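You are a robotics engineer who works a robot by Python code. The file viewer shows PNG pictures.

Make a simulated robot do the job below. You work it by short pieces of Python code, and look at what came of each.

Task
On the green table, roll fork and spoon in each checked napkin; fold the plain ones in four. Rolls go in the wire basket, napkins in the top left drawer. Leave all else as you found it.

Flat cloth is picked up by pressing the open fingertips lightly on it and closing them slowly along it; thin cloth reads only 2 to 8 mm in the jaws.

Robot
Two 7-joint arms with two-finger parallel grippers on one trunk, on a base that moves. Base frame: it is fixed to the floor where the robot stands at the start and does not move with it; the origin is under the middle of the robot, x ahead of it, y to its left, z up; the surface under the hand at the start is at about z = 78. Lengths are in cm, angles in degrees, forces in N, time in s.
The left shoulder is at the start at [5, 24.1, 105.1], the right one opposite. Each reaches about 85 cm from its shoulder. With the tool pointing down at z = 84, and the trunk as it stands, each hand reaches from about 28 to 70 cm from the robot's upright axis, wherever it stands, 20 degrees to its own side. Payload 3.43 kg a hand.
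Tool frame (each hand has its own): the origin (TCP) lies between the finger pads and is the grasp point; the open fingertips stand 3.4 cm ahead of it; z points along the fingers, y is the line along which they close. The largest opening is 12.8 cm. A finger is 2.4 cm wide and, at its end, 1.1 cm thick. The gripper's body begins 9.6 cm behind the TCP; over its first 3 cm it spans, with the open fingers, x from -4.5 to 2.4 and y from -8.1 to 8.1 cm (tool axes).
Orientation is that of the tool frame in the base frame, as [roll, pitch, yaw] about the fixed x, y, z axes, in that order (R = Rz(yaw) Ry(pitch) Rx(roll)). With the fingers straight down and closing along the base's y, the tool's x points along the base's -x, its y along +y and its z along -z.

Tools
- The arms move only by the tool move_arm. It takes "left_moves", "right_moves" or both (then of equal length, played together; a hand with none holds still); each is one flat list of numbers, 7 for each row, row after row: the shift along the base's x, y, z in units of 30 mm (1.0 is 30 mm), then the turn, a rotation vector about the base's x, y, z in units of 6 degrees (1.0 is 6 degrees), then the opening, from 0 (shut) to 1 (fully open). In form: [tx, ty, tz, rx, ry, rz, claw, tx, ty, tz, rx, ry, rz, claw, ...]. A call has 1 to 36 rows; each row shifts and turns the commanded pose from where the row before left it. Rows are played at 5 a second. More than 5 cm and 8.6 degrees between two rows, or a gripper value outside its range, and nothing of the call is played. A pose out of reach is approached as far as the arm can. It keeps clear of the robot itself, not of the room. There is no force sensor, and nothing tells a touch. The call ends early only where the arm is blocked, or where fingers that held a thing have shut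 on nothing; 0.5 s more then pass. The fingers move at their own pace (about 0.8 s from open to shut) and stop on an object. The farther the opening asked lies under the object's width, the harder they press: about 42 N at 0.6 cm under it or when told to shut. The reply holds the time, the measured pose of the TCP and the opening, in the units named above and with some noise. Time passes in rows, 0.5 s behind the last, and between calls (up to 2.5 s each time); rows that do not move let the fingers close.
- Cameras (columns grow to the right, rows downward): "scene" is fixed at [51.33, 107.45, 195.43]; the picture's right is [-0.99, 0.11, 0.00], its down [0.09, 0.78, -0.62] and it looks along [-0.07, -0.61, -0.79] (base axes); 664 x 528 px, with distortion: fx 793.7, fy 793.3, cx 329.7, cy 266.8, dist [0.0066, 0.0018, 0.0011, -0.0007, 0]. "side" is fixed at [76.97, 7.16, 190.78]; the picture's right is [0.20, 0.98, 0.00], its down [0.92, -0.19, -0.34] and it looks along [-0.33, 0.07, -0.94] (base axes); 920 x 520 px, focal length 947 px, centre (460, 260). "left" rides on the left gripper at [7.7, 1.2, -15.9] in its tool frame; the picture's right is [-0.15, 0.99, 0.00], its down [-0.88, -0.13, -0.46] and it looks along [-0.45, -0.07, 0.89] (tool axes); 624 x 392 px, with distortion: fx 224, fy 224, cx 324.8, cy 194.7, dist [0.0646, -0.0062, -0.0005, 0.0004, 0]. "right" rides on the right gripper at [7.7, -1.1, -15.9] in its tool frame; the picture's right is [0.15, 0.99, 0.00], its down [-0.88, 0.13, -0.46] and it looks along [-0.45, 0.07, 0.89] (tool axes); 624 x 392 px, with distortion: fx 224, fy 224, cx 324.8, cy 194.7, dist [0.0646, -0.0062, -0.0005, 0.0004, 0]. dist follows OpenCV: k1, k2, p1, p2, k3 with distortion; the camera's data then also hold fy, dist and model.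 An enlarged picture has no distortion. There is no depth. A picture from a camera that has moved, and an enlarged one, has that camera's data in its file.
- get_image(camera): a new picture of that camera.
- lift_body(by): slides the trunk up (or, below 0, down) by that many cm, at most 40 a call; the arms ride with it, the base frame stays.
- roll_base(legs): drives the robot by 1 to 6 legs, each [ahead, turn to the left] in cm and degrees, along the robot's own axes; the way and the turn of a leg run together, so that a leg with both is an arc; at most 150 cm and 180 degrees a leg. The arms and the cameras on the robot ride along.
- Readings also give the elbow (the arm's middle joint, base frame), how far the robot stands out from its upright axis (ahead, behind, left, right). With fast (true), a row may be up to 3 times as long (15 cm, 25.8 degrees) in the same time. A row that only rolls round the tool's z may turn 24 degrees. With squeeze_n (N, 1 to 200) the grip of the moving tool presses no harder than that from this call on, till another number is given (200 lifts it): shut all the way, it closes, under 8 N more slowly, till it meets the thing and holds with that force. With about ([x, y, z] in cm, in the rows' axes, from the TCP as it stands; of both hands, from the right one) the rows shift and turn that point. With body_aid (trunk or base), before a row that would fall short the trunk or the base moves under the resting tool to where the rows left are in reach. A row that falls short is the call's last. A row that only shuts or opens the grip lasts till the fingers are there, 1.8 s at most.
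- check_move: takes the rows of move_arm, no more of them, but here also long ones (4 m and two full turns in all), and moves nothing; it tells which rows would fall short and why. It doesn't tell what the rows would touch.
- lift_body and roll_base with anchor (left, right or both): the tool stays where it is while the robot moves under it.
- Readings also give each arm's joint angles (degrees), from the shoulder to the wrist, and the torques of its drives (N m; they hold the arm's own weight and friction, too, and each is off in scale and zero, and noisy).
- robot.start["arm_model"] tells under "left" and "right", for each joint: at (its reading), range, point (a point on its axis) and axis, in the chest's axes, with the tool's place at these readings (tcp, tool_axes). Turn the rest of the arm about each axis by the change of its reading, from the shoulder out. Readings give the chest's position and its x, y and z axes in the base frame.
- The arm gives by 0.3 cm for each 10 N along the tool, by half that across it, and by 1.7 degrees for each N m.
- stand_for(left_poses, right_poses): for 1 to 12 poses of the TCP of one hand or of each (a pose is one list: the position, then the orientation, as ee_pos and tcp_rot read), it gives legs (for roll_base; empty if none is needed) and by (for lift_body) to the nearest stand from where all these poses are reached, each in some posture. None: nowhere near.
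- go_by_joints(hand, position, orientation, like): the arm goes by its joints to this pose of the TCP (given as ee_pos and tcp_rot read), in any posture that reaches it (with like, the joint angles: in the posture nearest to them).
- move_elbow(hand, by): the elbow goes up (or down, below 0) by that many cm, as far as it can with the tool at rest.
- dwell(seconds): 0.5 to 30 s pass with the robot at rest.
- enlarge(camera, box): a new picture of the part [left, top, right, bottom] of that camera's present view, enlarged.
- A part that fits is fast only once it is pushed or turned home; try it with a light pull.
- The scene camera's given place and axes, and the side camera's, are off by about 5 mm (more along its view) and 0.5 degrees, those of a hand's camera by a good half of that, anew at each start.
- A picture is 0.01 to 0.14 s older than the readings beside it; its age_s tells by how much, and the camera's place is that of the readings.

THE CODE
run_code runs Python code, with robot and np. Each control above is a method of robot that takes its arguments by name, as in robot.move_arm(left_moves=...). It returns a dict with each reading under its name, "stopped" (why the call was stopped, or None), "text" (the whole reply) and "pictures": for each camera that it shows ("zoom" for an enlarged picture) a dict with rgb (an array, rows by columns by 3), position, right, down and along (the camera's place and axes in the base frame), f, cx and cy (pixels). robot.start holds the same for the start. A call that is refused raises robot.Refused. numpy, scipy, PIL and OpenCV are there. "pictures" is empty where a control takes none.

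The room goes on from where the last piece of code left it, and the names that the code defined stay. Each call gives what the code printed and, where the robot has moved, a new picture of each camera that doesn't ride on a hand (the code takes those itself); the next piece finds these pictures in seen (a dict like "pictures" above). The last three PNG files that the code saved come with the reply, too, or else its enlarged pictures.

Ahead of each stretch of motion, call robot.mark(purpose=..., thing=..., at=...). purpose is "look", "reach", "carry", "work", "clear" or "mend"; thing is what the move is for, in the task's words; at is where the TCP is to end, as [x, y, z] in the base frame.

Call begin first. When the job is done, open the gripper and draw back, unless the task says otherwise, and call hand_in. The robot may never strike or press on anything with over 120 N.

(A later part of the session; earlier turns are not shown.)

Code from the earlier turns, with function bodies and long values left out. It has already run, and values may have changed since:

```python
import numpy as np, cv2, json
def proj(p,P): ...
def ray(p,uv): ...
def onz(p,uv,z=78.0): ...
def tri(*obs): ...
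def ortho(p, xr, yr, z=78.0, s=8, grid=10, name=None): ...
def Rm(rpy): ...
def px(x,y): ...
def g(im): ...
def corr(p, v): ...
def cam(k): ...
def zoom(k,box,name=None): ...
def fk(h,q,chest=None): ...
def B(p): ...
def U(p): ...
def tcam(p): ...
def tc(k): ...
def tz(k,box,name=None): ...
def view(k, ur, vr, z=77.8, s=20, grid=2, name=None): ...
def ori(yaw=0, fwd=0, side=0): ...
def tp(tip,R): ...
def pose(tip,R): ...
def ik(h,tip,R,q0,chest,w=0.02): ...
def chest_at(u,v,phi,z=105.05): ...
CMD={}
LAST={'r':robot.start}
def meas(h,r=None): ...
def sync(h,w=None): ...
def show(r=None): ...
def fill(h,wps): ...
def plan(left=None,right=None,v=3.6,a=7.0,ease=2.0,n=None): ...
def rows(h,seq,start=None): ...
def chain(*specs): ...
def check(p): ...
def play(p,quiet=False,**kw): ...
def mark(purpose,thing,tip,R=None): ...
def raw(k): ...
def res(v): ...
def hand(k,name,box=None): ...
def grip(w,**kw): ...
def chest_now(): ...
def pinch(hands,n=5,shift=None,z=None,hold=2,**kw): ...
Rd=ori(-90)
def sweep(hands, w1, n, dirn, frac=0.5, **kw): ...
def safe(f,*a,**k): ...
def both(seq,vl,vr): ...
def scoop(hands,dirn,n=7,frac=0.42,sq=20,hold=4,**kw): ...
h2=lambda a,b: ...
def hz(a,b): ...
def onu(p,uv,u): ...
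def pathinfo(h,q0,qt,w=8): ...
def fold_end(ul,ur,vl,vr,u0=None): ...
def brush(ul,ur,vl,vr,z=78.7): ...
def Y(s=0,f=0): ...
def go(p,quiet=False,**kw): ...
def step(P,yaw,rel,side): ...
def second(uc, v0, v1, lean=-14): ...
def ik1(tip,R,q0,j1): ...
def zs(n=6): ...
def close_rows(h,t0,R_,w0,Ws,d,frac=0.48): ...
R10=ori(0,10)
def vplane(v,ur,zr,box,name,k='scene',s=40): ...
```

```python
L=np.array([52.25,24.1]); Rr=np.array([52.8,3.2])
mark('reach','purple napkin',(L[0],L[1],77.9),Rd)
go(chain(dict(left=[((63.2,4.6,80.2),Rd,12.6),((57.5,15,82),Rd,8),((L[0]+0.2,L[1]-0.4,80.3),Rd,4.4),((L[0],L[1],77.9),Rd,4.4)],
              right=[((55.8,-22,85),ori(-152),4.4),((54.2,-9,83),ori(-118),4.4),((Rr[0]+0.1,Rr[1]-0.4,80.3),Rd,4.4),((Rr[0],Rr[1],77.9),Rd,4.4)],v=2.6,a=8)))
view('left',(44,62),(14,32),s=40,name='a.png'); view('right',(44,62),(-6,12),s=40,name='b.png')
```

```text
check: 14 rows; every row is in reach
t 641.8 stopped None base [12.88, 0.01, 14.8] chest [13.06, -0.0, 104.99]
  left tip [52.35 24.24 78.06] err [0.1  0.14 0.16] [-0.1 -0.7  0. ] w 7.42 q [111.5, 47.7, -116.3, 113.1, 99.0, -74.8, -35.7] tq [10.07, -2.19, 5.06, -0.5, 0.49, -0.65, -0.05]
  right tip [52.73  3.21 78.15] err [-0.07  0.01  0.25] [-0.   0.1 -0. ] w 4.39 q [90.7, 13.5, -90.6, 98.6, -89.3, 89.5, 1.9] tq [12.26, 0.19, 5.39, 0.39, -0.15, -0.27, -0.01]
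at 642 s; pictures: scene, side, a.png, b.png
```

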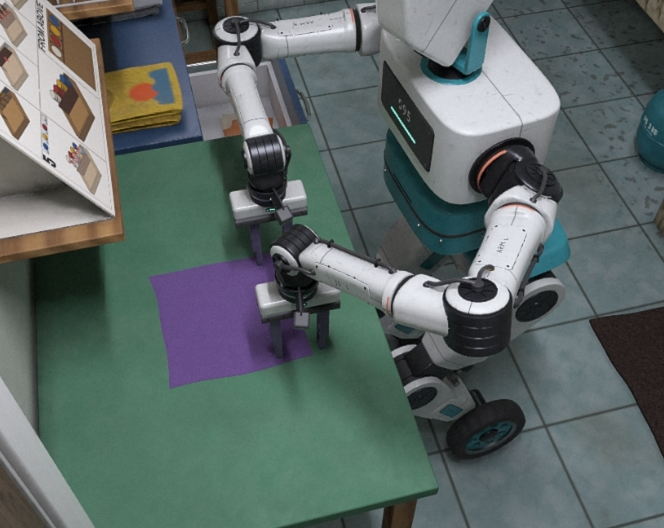

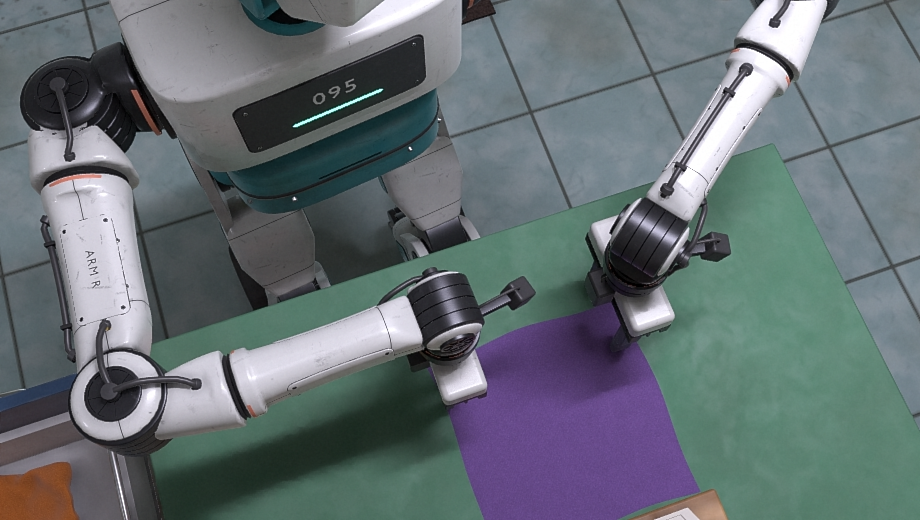

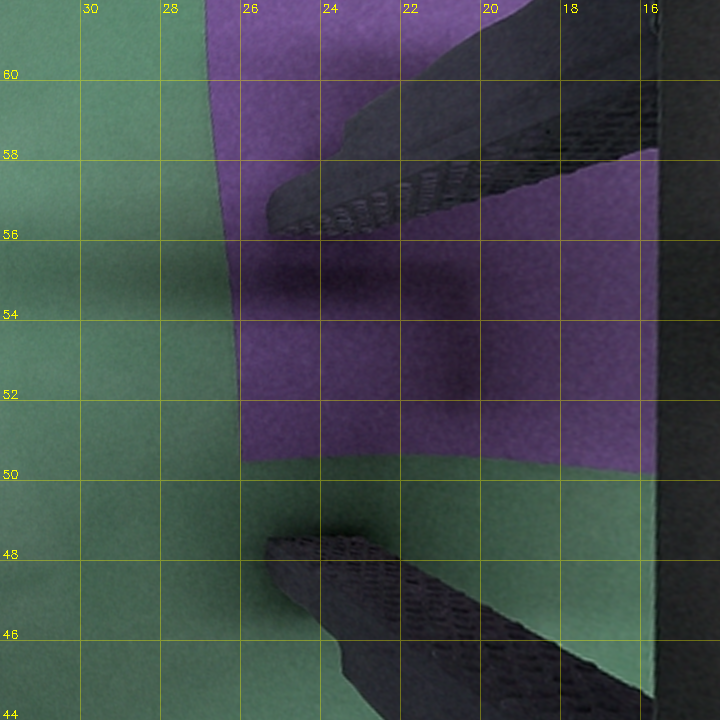

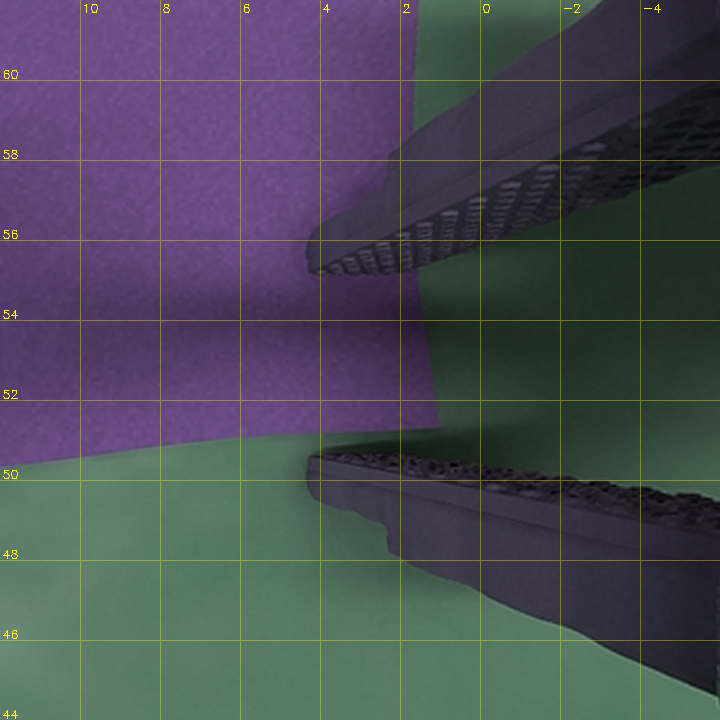

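```python
print(CMD['left'][2])
r=robot.get_image(camera='left'); print(r['text'][:1200])
view('left',(44,62),(14,32),s=40,name='a.png')
```

```text
4.4
taken
at 643 s; pictures: a.png
```

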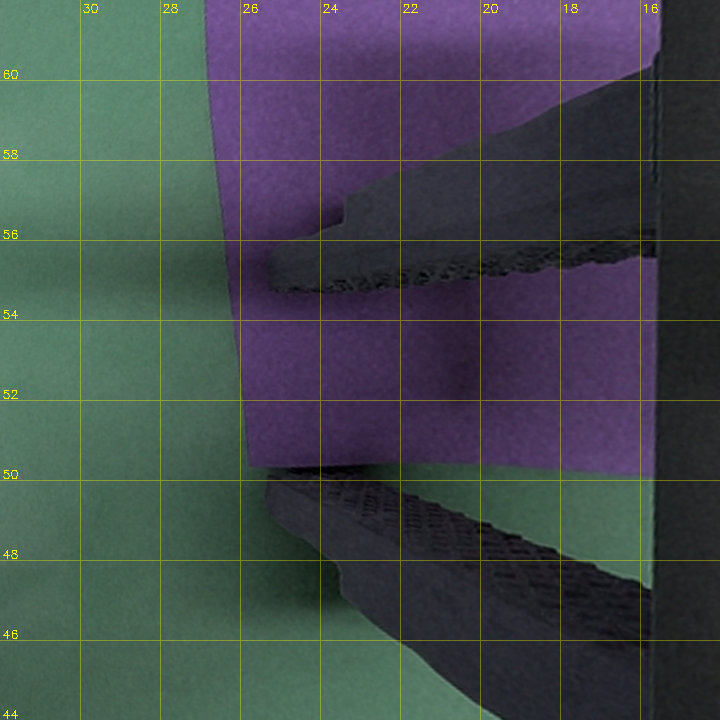

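```python
LAST['r']=robot.dwell(seconds=0.5); show()
view('scene',(44,80),(-2,32),s=26,name='a.png'); hand('left','b.png',[250,110,400,230])
```

```text
t 643.8 stopped None base [12.88, 0.01, 14.8] chest [13.06, -0.0, 104.98]
  left tip [52.32 24.28 78.09] err [0.07 0.18 0.19] [-0.1 -0.5 -0.4] w 4.43 q [111.3, 47.7, -116.0, 112.9, 99.2, -75.2, -36.4] tq [9.44, -1.48, 5.13, -0.8, 0.43, -0.47, -0.06]
  right tip [52.74  3.21 78.15] err [-0.06  0.01  0.25] [-0.   0.1 -0. ] w 4.36 q [90.7, 13.5, -90.5, 98.6, -89.3, 89.5, 1.9] tq [12.06, -0.08, 5.58, -0.01, -0.15, -0.19, -0.05]
at 644 s; pictures: scene, side, a.png, b.png
```

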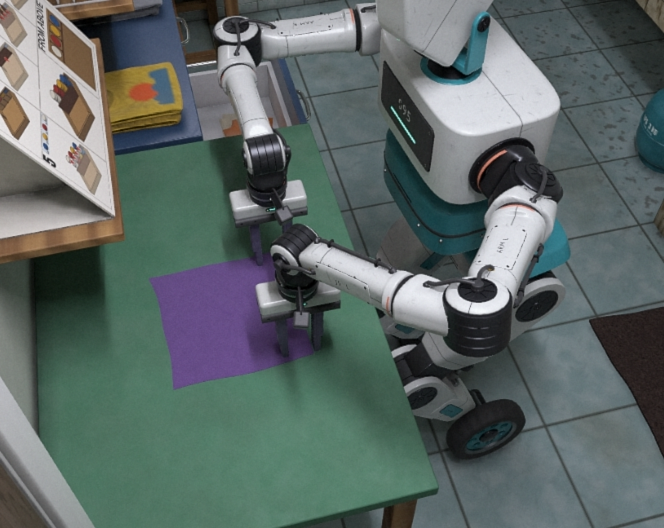

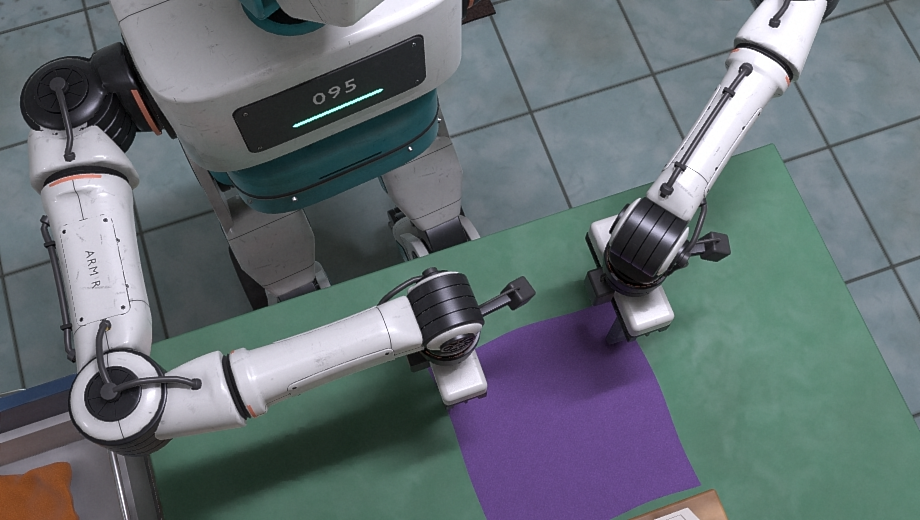

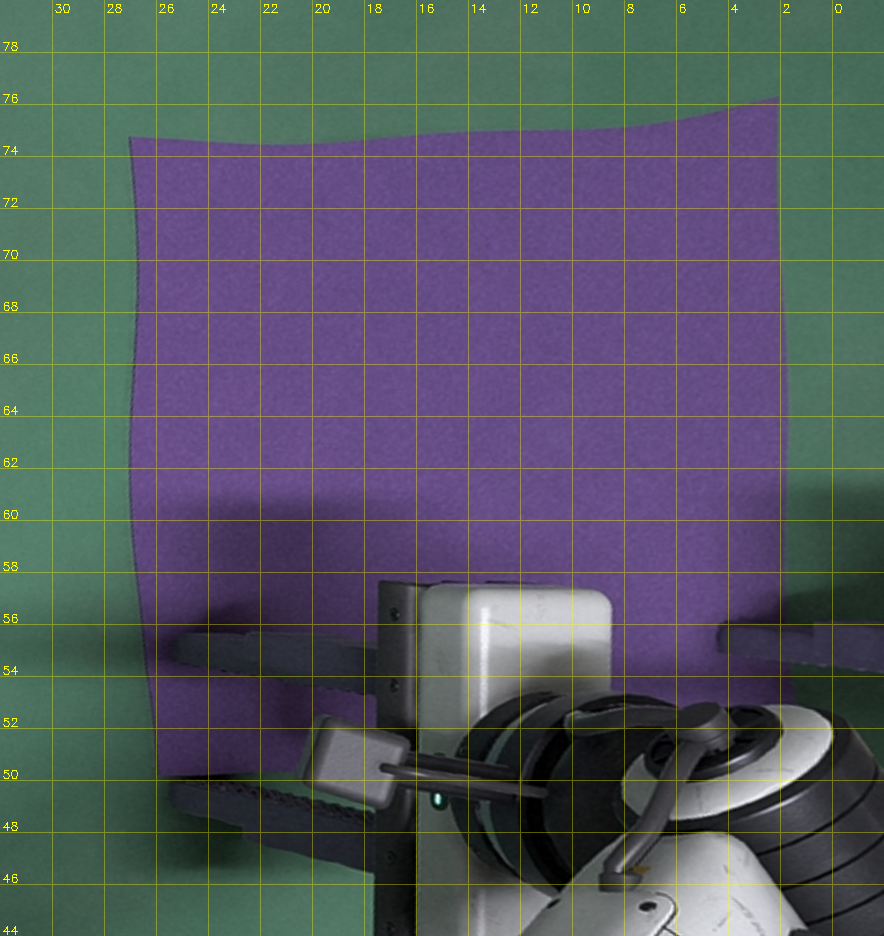

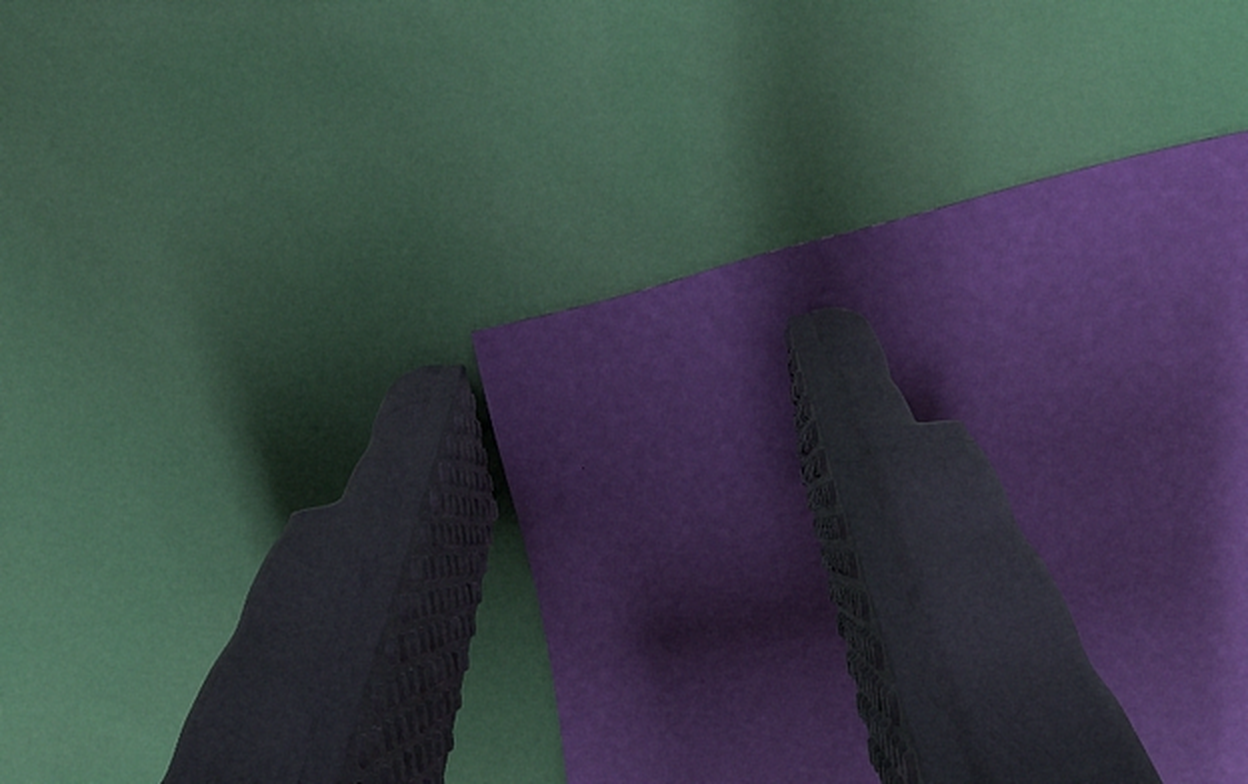

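```python
mark('work','purple napkin',(53.6,24.1,77.96),Rd)
scoop(['left','right'],np.array([1.,0,0]),sq=25)
print(CMD['left'][0],CMD['right'][0])
hand('left','a.png',[250,110,400,230]); hand('right','b.png',[250,110,400,230])
```

```text
t 646.4 stopped None base [12.88, 0.02, 14.8] chest [13.01, -0.02, 104.98]
  left tip [53.85 24.18 78.28] err [-0.25  0.08  0.32] [-0.3  0.1 -0.2] w 0.18 q [110.1, 45.7, -115.0, 108.4, 100.7, -75.9, -38.6] tq [9.71, -1.45, 5.3, -2.06, -1.1, 0.66, 0.04]
  right tip [54.36  3.29 78.15] err [-0.28  0.09  0.19] [0.2 0.  0.3] w 0.22 q [90.6, 13.3, -90.5, 95.3, -89.3, 89.4, -1.5] tq [13.02, 1.38, 5.34, -0.56, -0.63, 0.36, -0.03]
[54.098 24.1   77.96 ] [54.648  3.2   77.96 ]
at 646 s; pictures: scene, side, a.png, b.png
```

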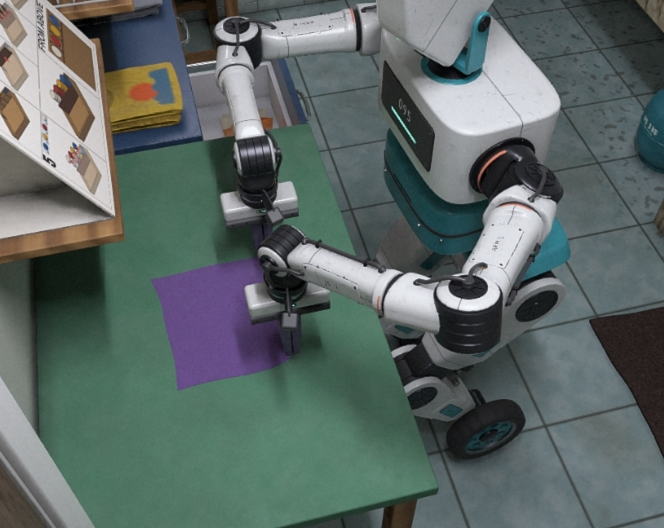

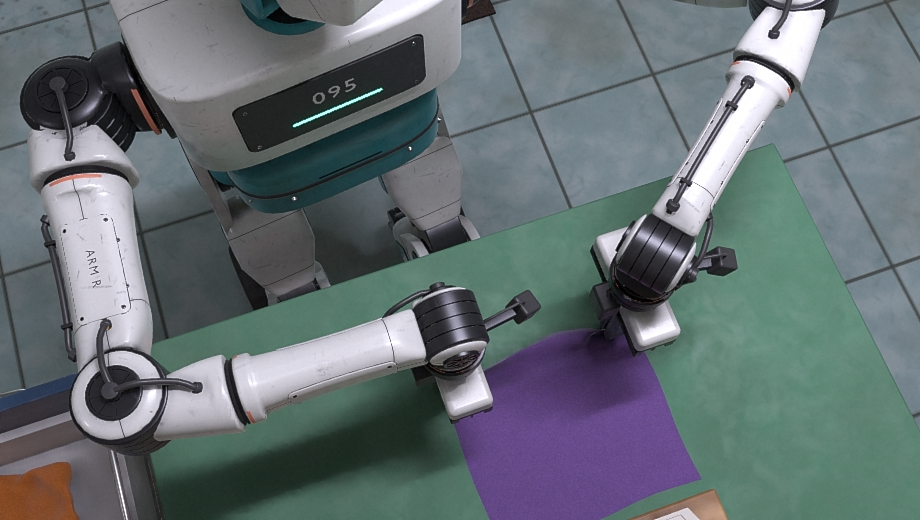

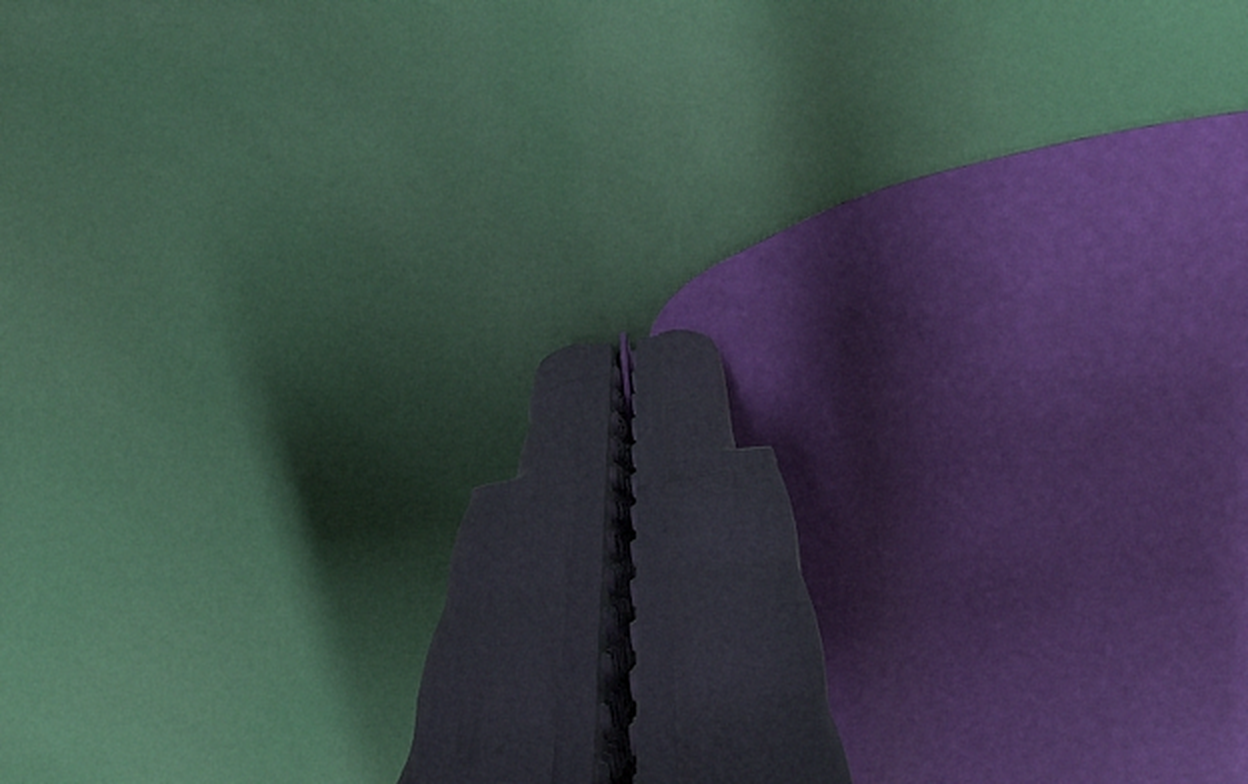

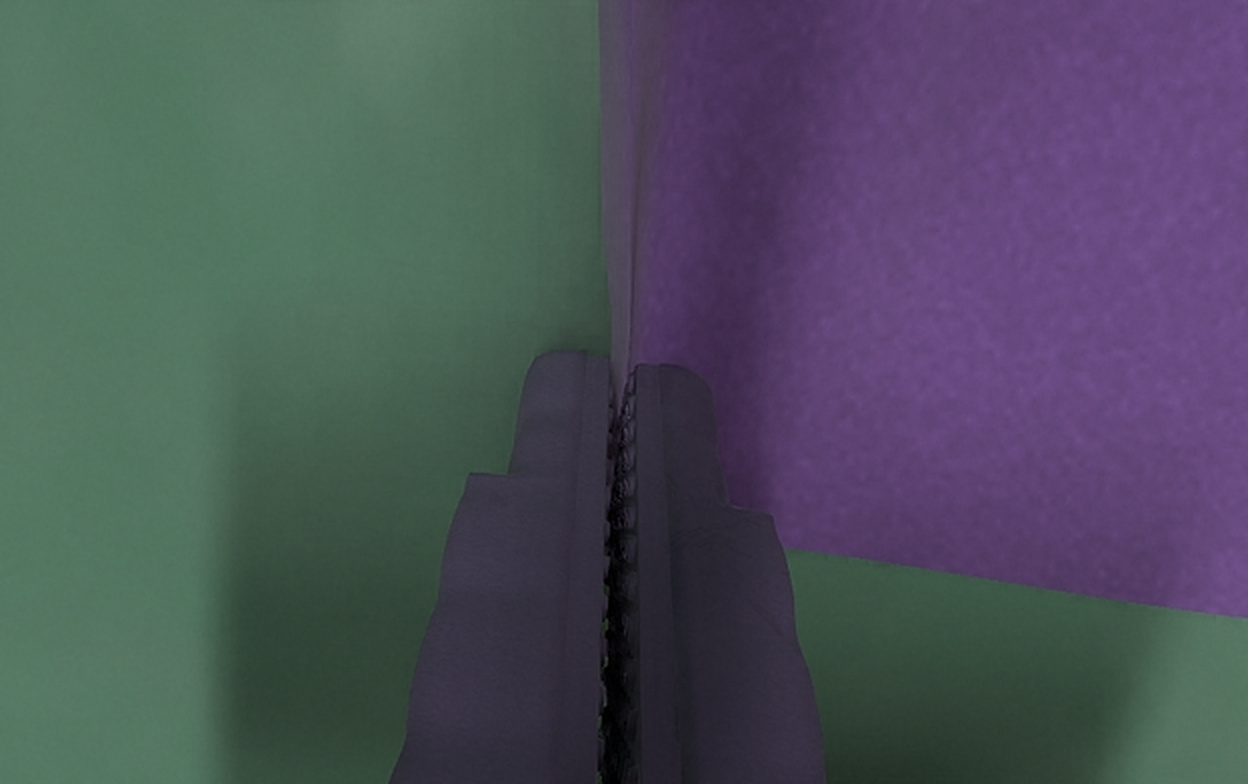

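```python
vl,vr=24.25,3.05
mark('work','purple napkin',(46.5,vl,83.5),Rd)
go(chain(dict(left=[((54.0,24.1,78.9),Rd,0),((52.3,24.2,80.8),Rd,0),((46.5,vl,83.5),Rd,0)],
              right=[((54.5,3.2,78.9),Rd,0),((52.7,3.1,80.8),Rd,0),((46.7,vr,83.5),Rd,0)],v=1.6)),squeeze_n=25)
view('scene',(40,76),(-2,32),s=26,name='a.png'); hand('left','b.png',[200,90,460,290]); hand('right','c.png',[200,40,460,240])
```

```text
check: 9 rows; every row is in reach
t 648.7 stopped None base [12.88, 0.01, 14.8] chest [13.1, 0.02, 104.98]
  left tip [46.43 24.32 83.51] err [-0.07  0.07  0.01] [-0.5 -0.3 -0.1] w 0.18 q [119.3, 55.5, -112.2, 125.1, 104.7, -82.4, -31.4] tq [10.01, -1.73, 5.45, -2.3, -0.48, -1.03, -0.05]
  right tip [46.66  3.1  83.57] err [-0.04  0.05  0.07] [ 0.2 -0.2  0.2] w 0.22 q [95.9, 13.0, -85.2, 109.2, -82.8, 93.6, 13.3] tq [11.92, 0.92, 5.69, -0.22, 0.27, 1.01, -0.07]
at 649 s; pictures: scene, side, a.png, b.png, c.png
```

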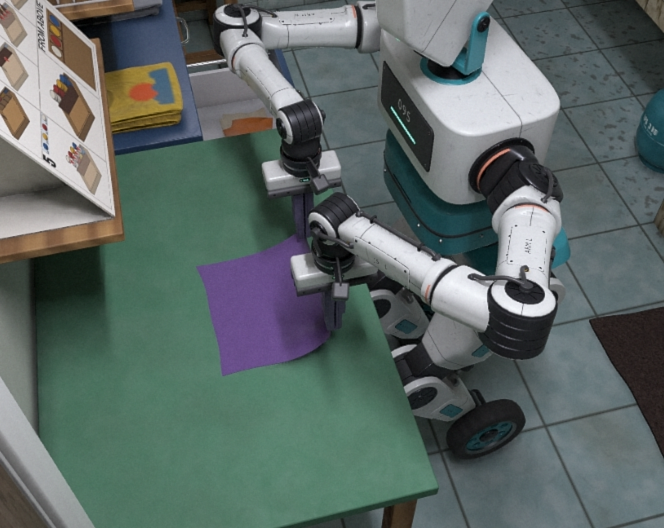

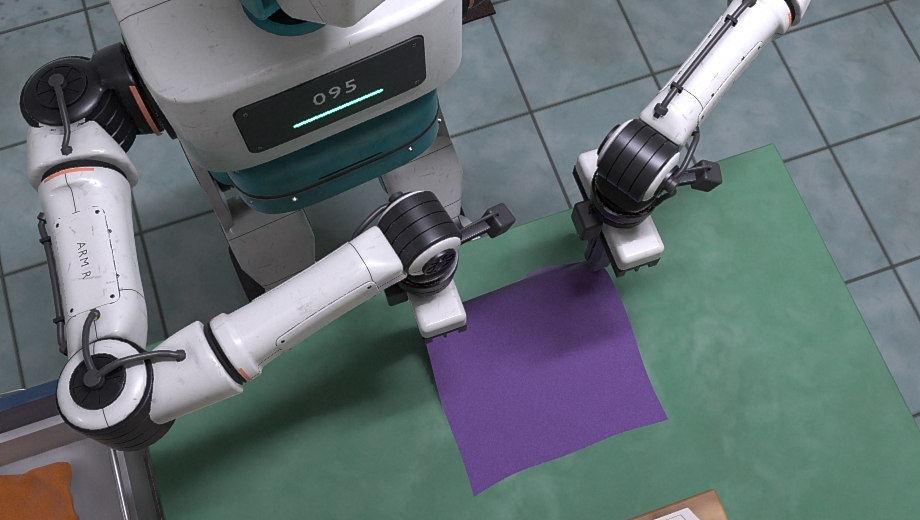

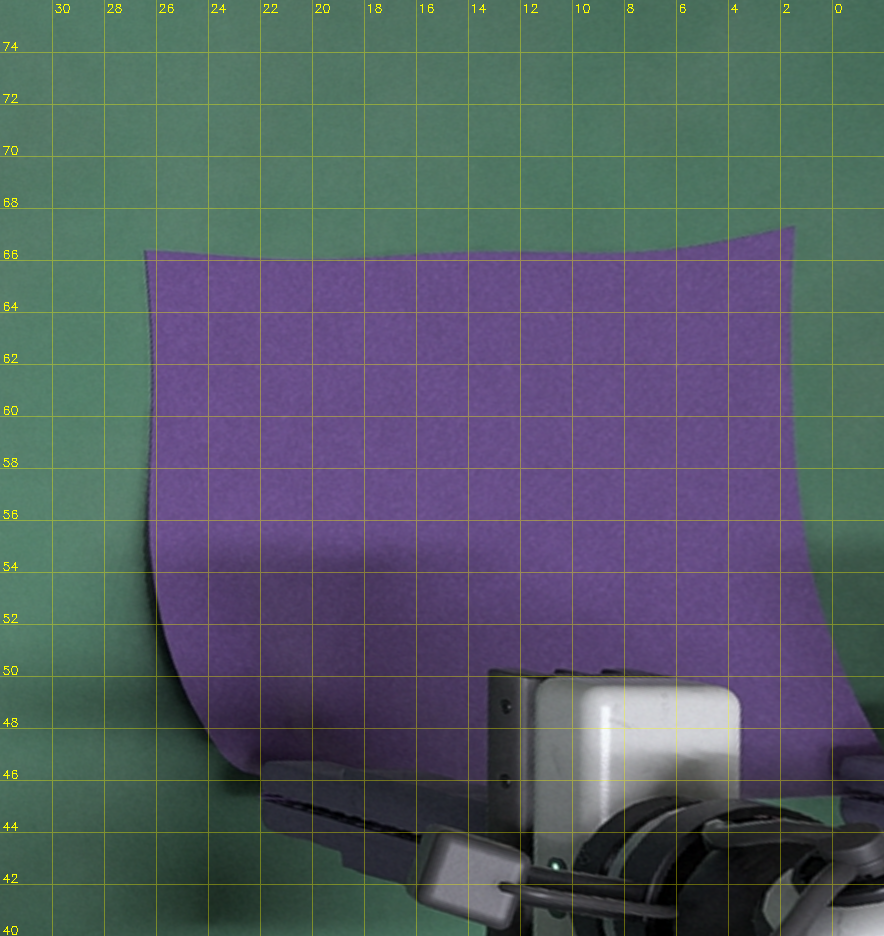

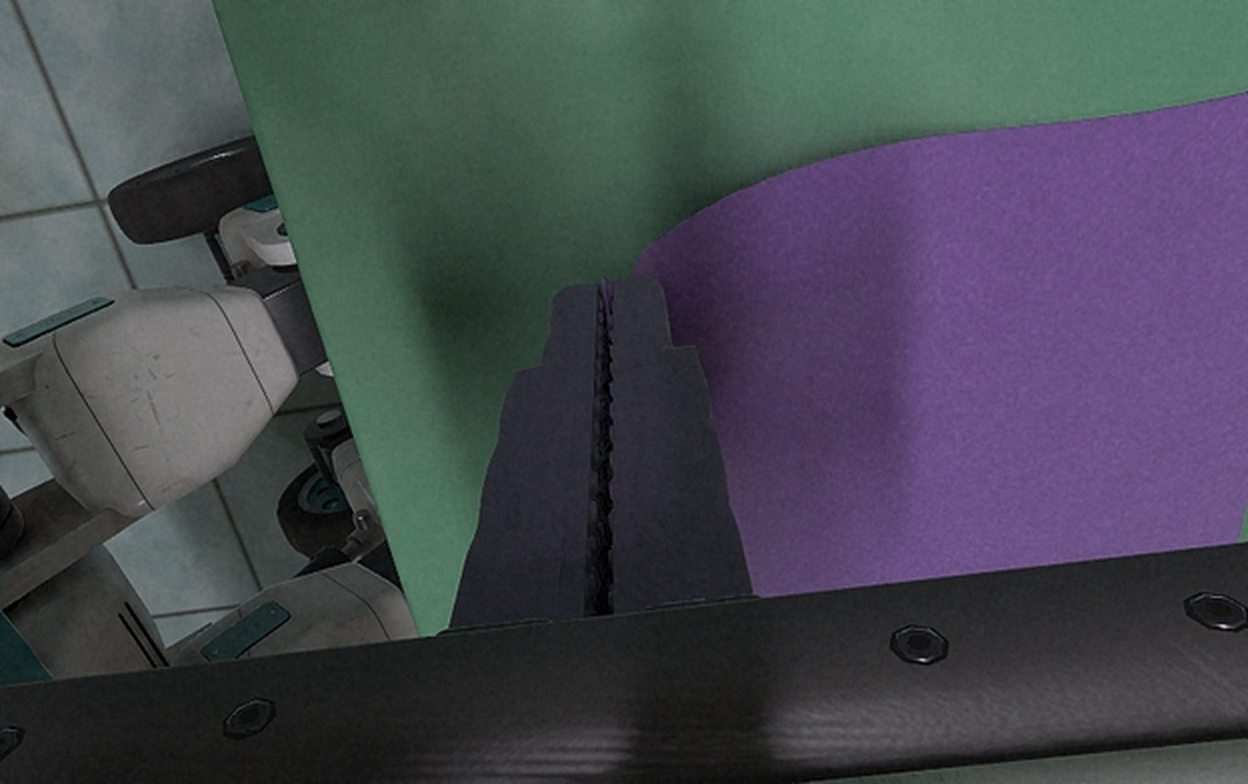

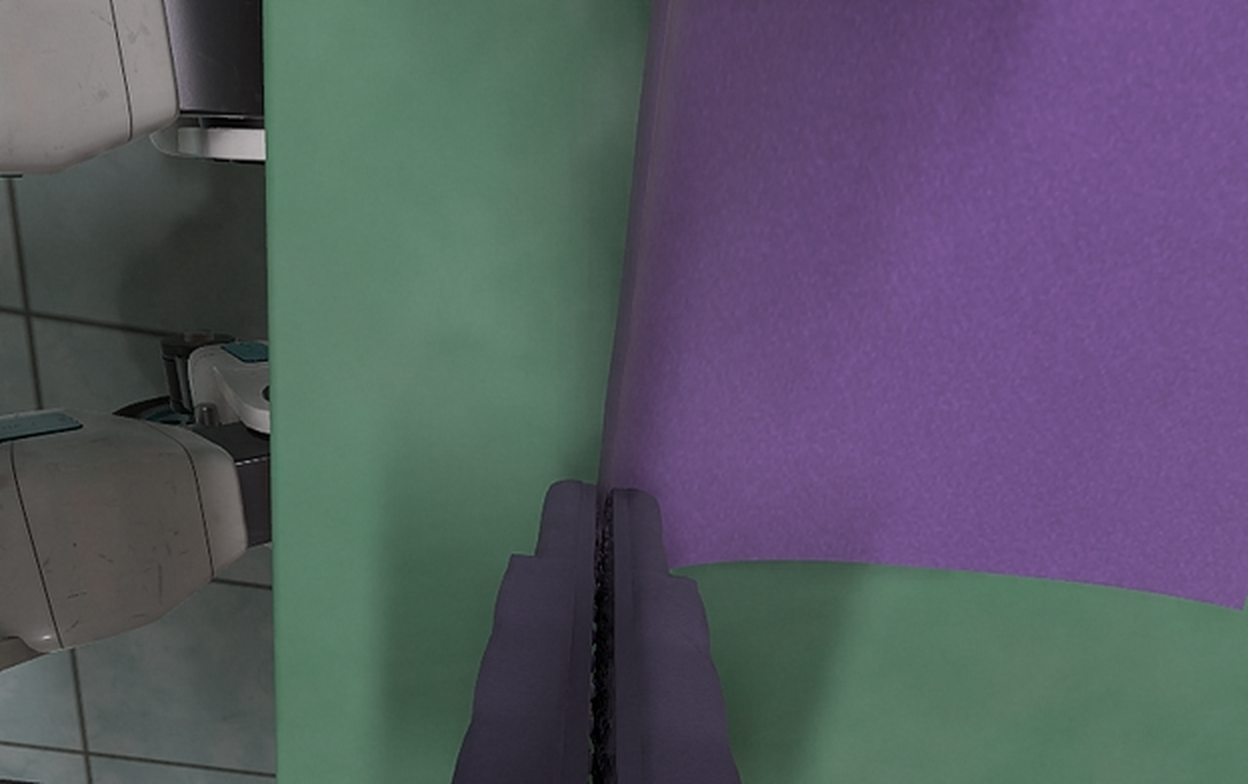

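```python
vl,vr=24.2,3.25
mark('work','purple napkin',(48.6,vl,86.1),ori(-90,-6))
W=[(43.4,85,0),(45,86,-2),(48.6,86.1,-6)]
go(chain(dict(left=[((u,vl,z),ori(-90,f),0) for u,z,f in W],right=[((u,vr,z),ori(-90,f),0) for u,z,f in W],v=1.6)),squeeze_n=25)
view('scene',(40,76),(-2,32),s=26,name='a.png'); hand('left','b.png',[200,90,560,330]); hand('right','c.png',[200,40,560,280])
```

```text
check: 8 rows; every row is in reach
t 650.7 stopped None base [12.88, 0.01, 14.8] chest [13.1, 0.02, 105.03]
  left tip [48.56 24.33 86.1 ] err [-0.04  0.13 -0.  ] [-0.1 -0.1  0. ] w 0.18 q [119.0, 49.1, -110.3, 112.7, 112.8, -88.6, -37.6] tq [11.27, -1.31, 6.08, -1.6, -0.33, -0.4, 0.05]
  right tip [48.61  3.27 86.09] err [ 0.01  0.02 -0.01] [ 0.4 -0.1 -0. ] w 0.22 q [95.9, 13.1, -82.0, 99.6, -76.8, 97.3, 5.0] tq [12.69, 1.08, 6.59, -0.08, 0.21, 0.42, 0.01]
at 651 s; pictures: scene, side, a.png, b.png, c.png
```

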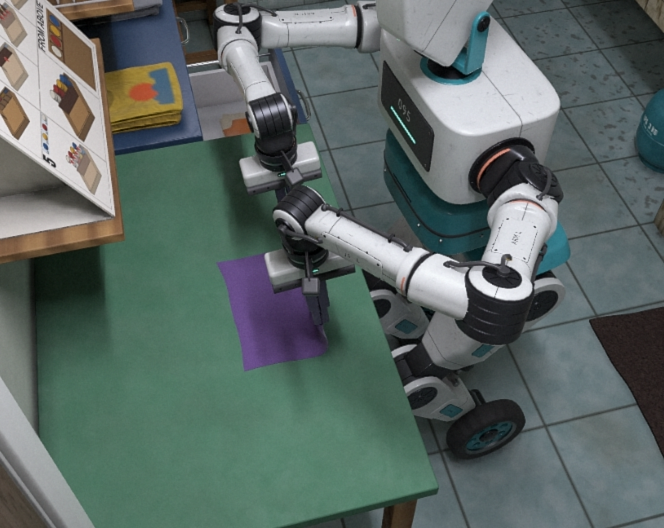

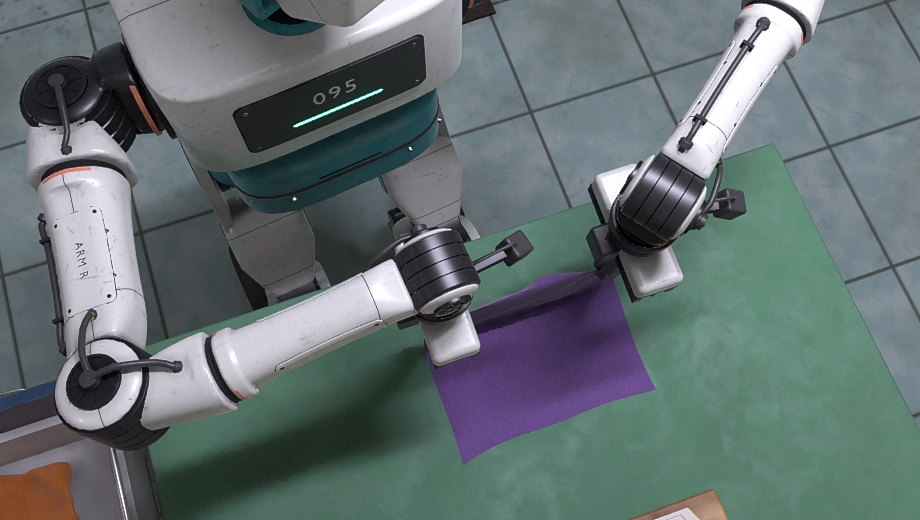

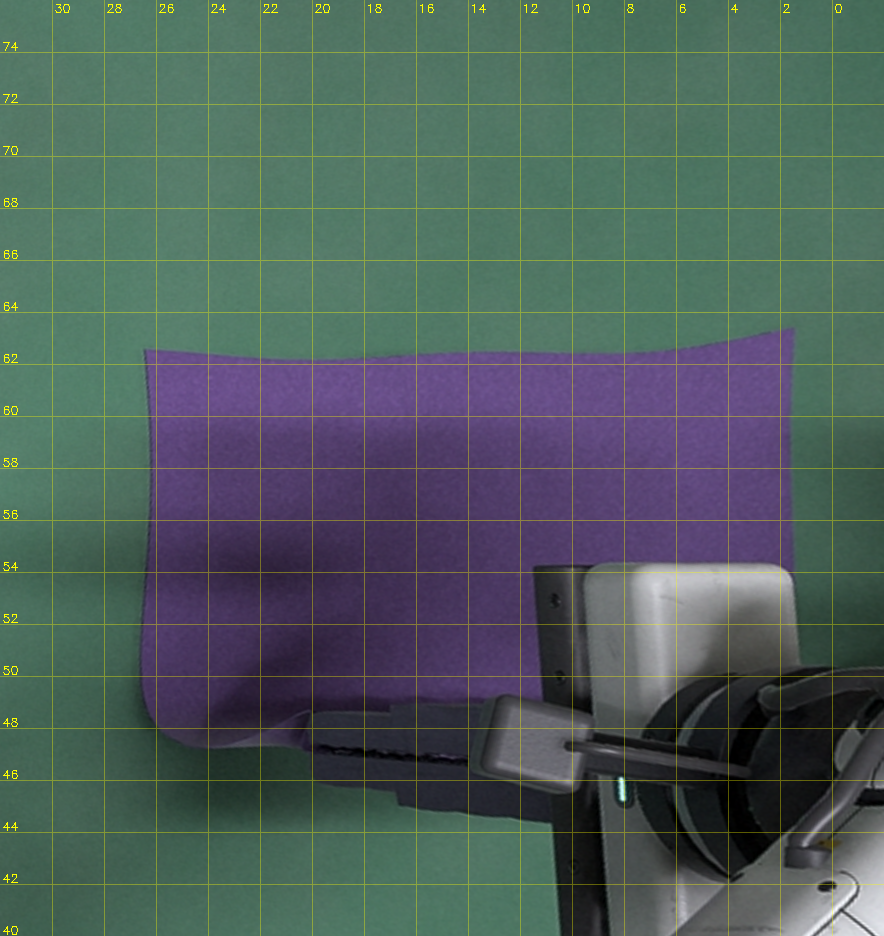

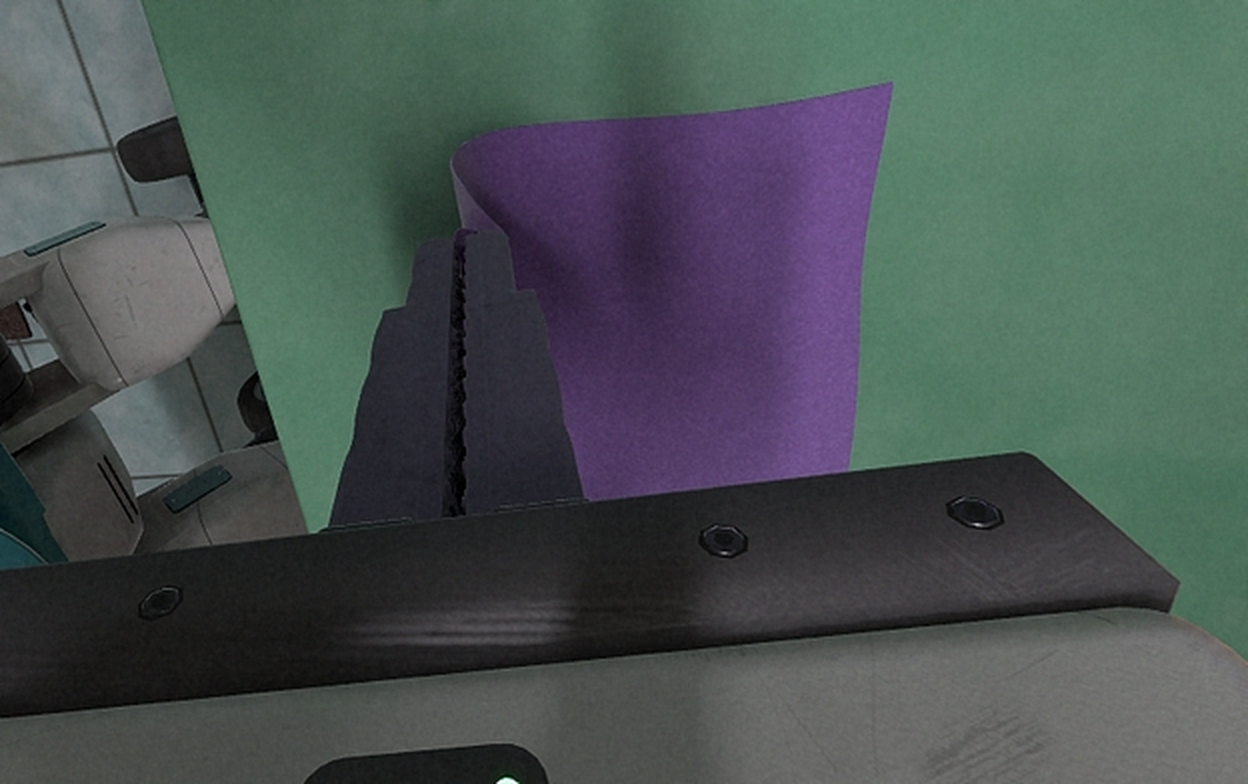

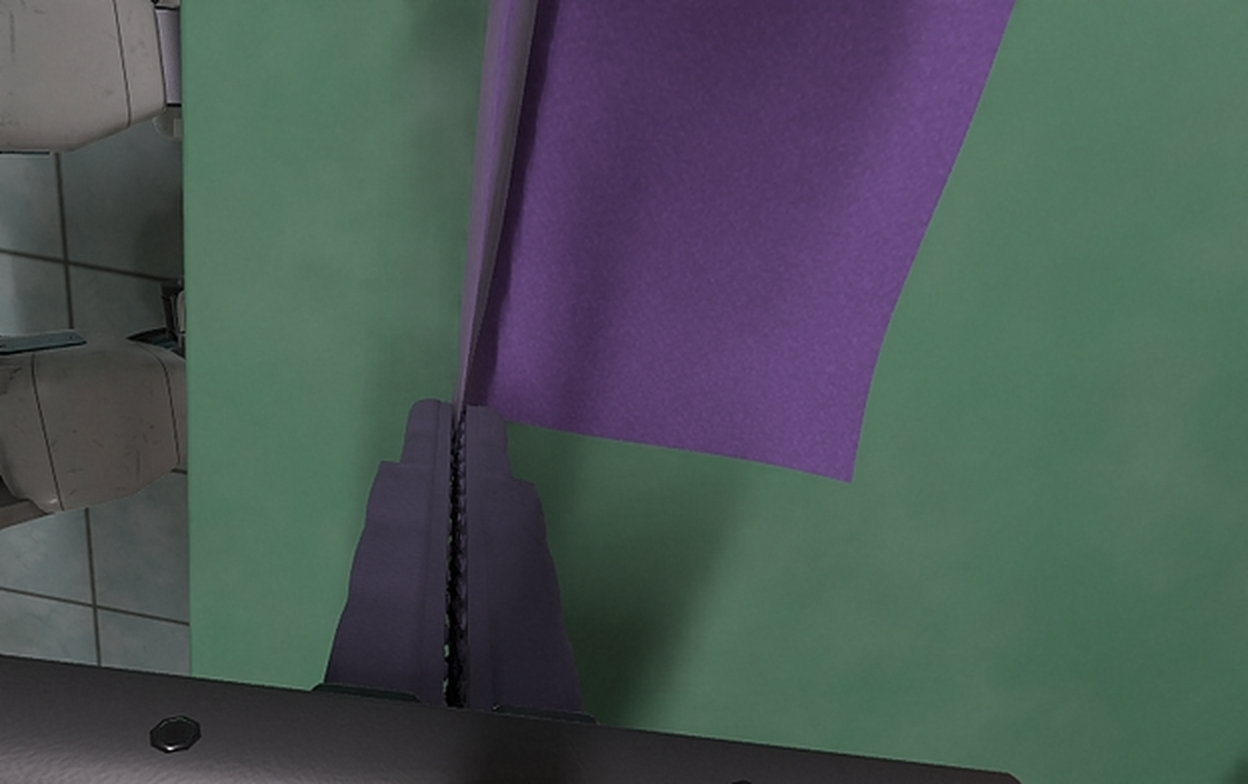

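```python
ul,ur,vl,vr=59.6,60.3,24.5,3.55
mark('work','purple napkin',(ul,vl,78.9),ori(-90,-10))
go(fold_end(ul,ur,vl,vr),squeeze_n=25)
view('scene',(44,70),(-2,32),s=30,name='a.png'); hand('left','b.png',[200,90,460,290]); hand('right','c.png',[200,40,460,240])
```

```text
check: 16 rows; every row is in reach
t 654.4 stopped None base [12.88, 0.01, 14.8] chest [13.1, 0.02, 104.95]
  left tip [59.57 24.65 78.89] err [-0.03  0.15 -0.01] [-0.  -0.  -0.1] w 0.18 q [105.0, 32.5, -112.9, 80.4, 111.2, -86.1, -53.9] tq [14.67, 0.23, 5.33, -1.85, -0.38, -0.52, 0.04]
  right tip [60.3   3.54 78.89] err [ 0.   -0.01 -0.01] [ 0.3  0.3 -0.2] w 0.22 q [88.8, 7.4, -87.0, 68.1, -82.5, 95.8, -21.8] tq [15.4, 0.33, 5.76, 0.42, 0.02, 0.55, -0.04]
at 654 s; pictures: scene, side, a.png, b.png, c.png
```

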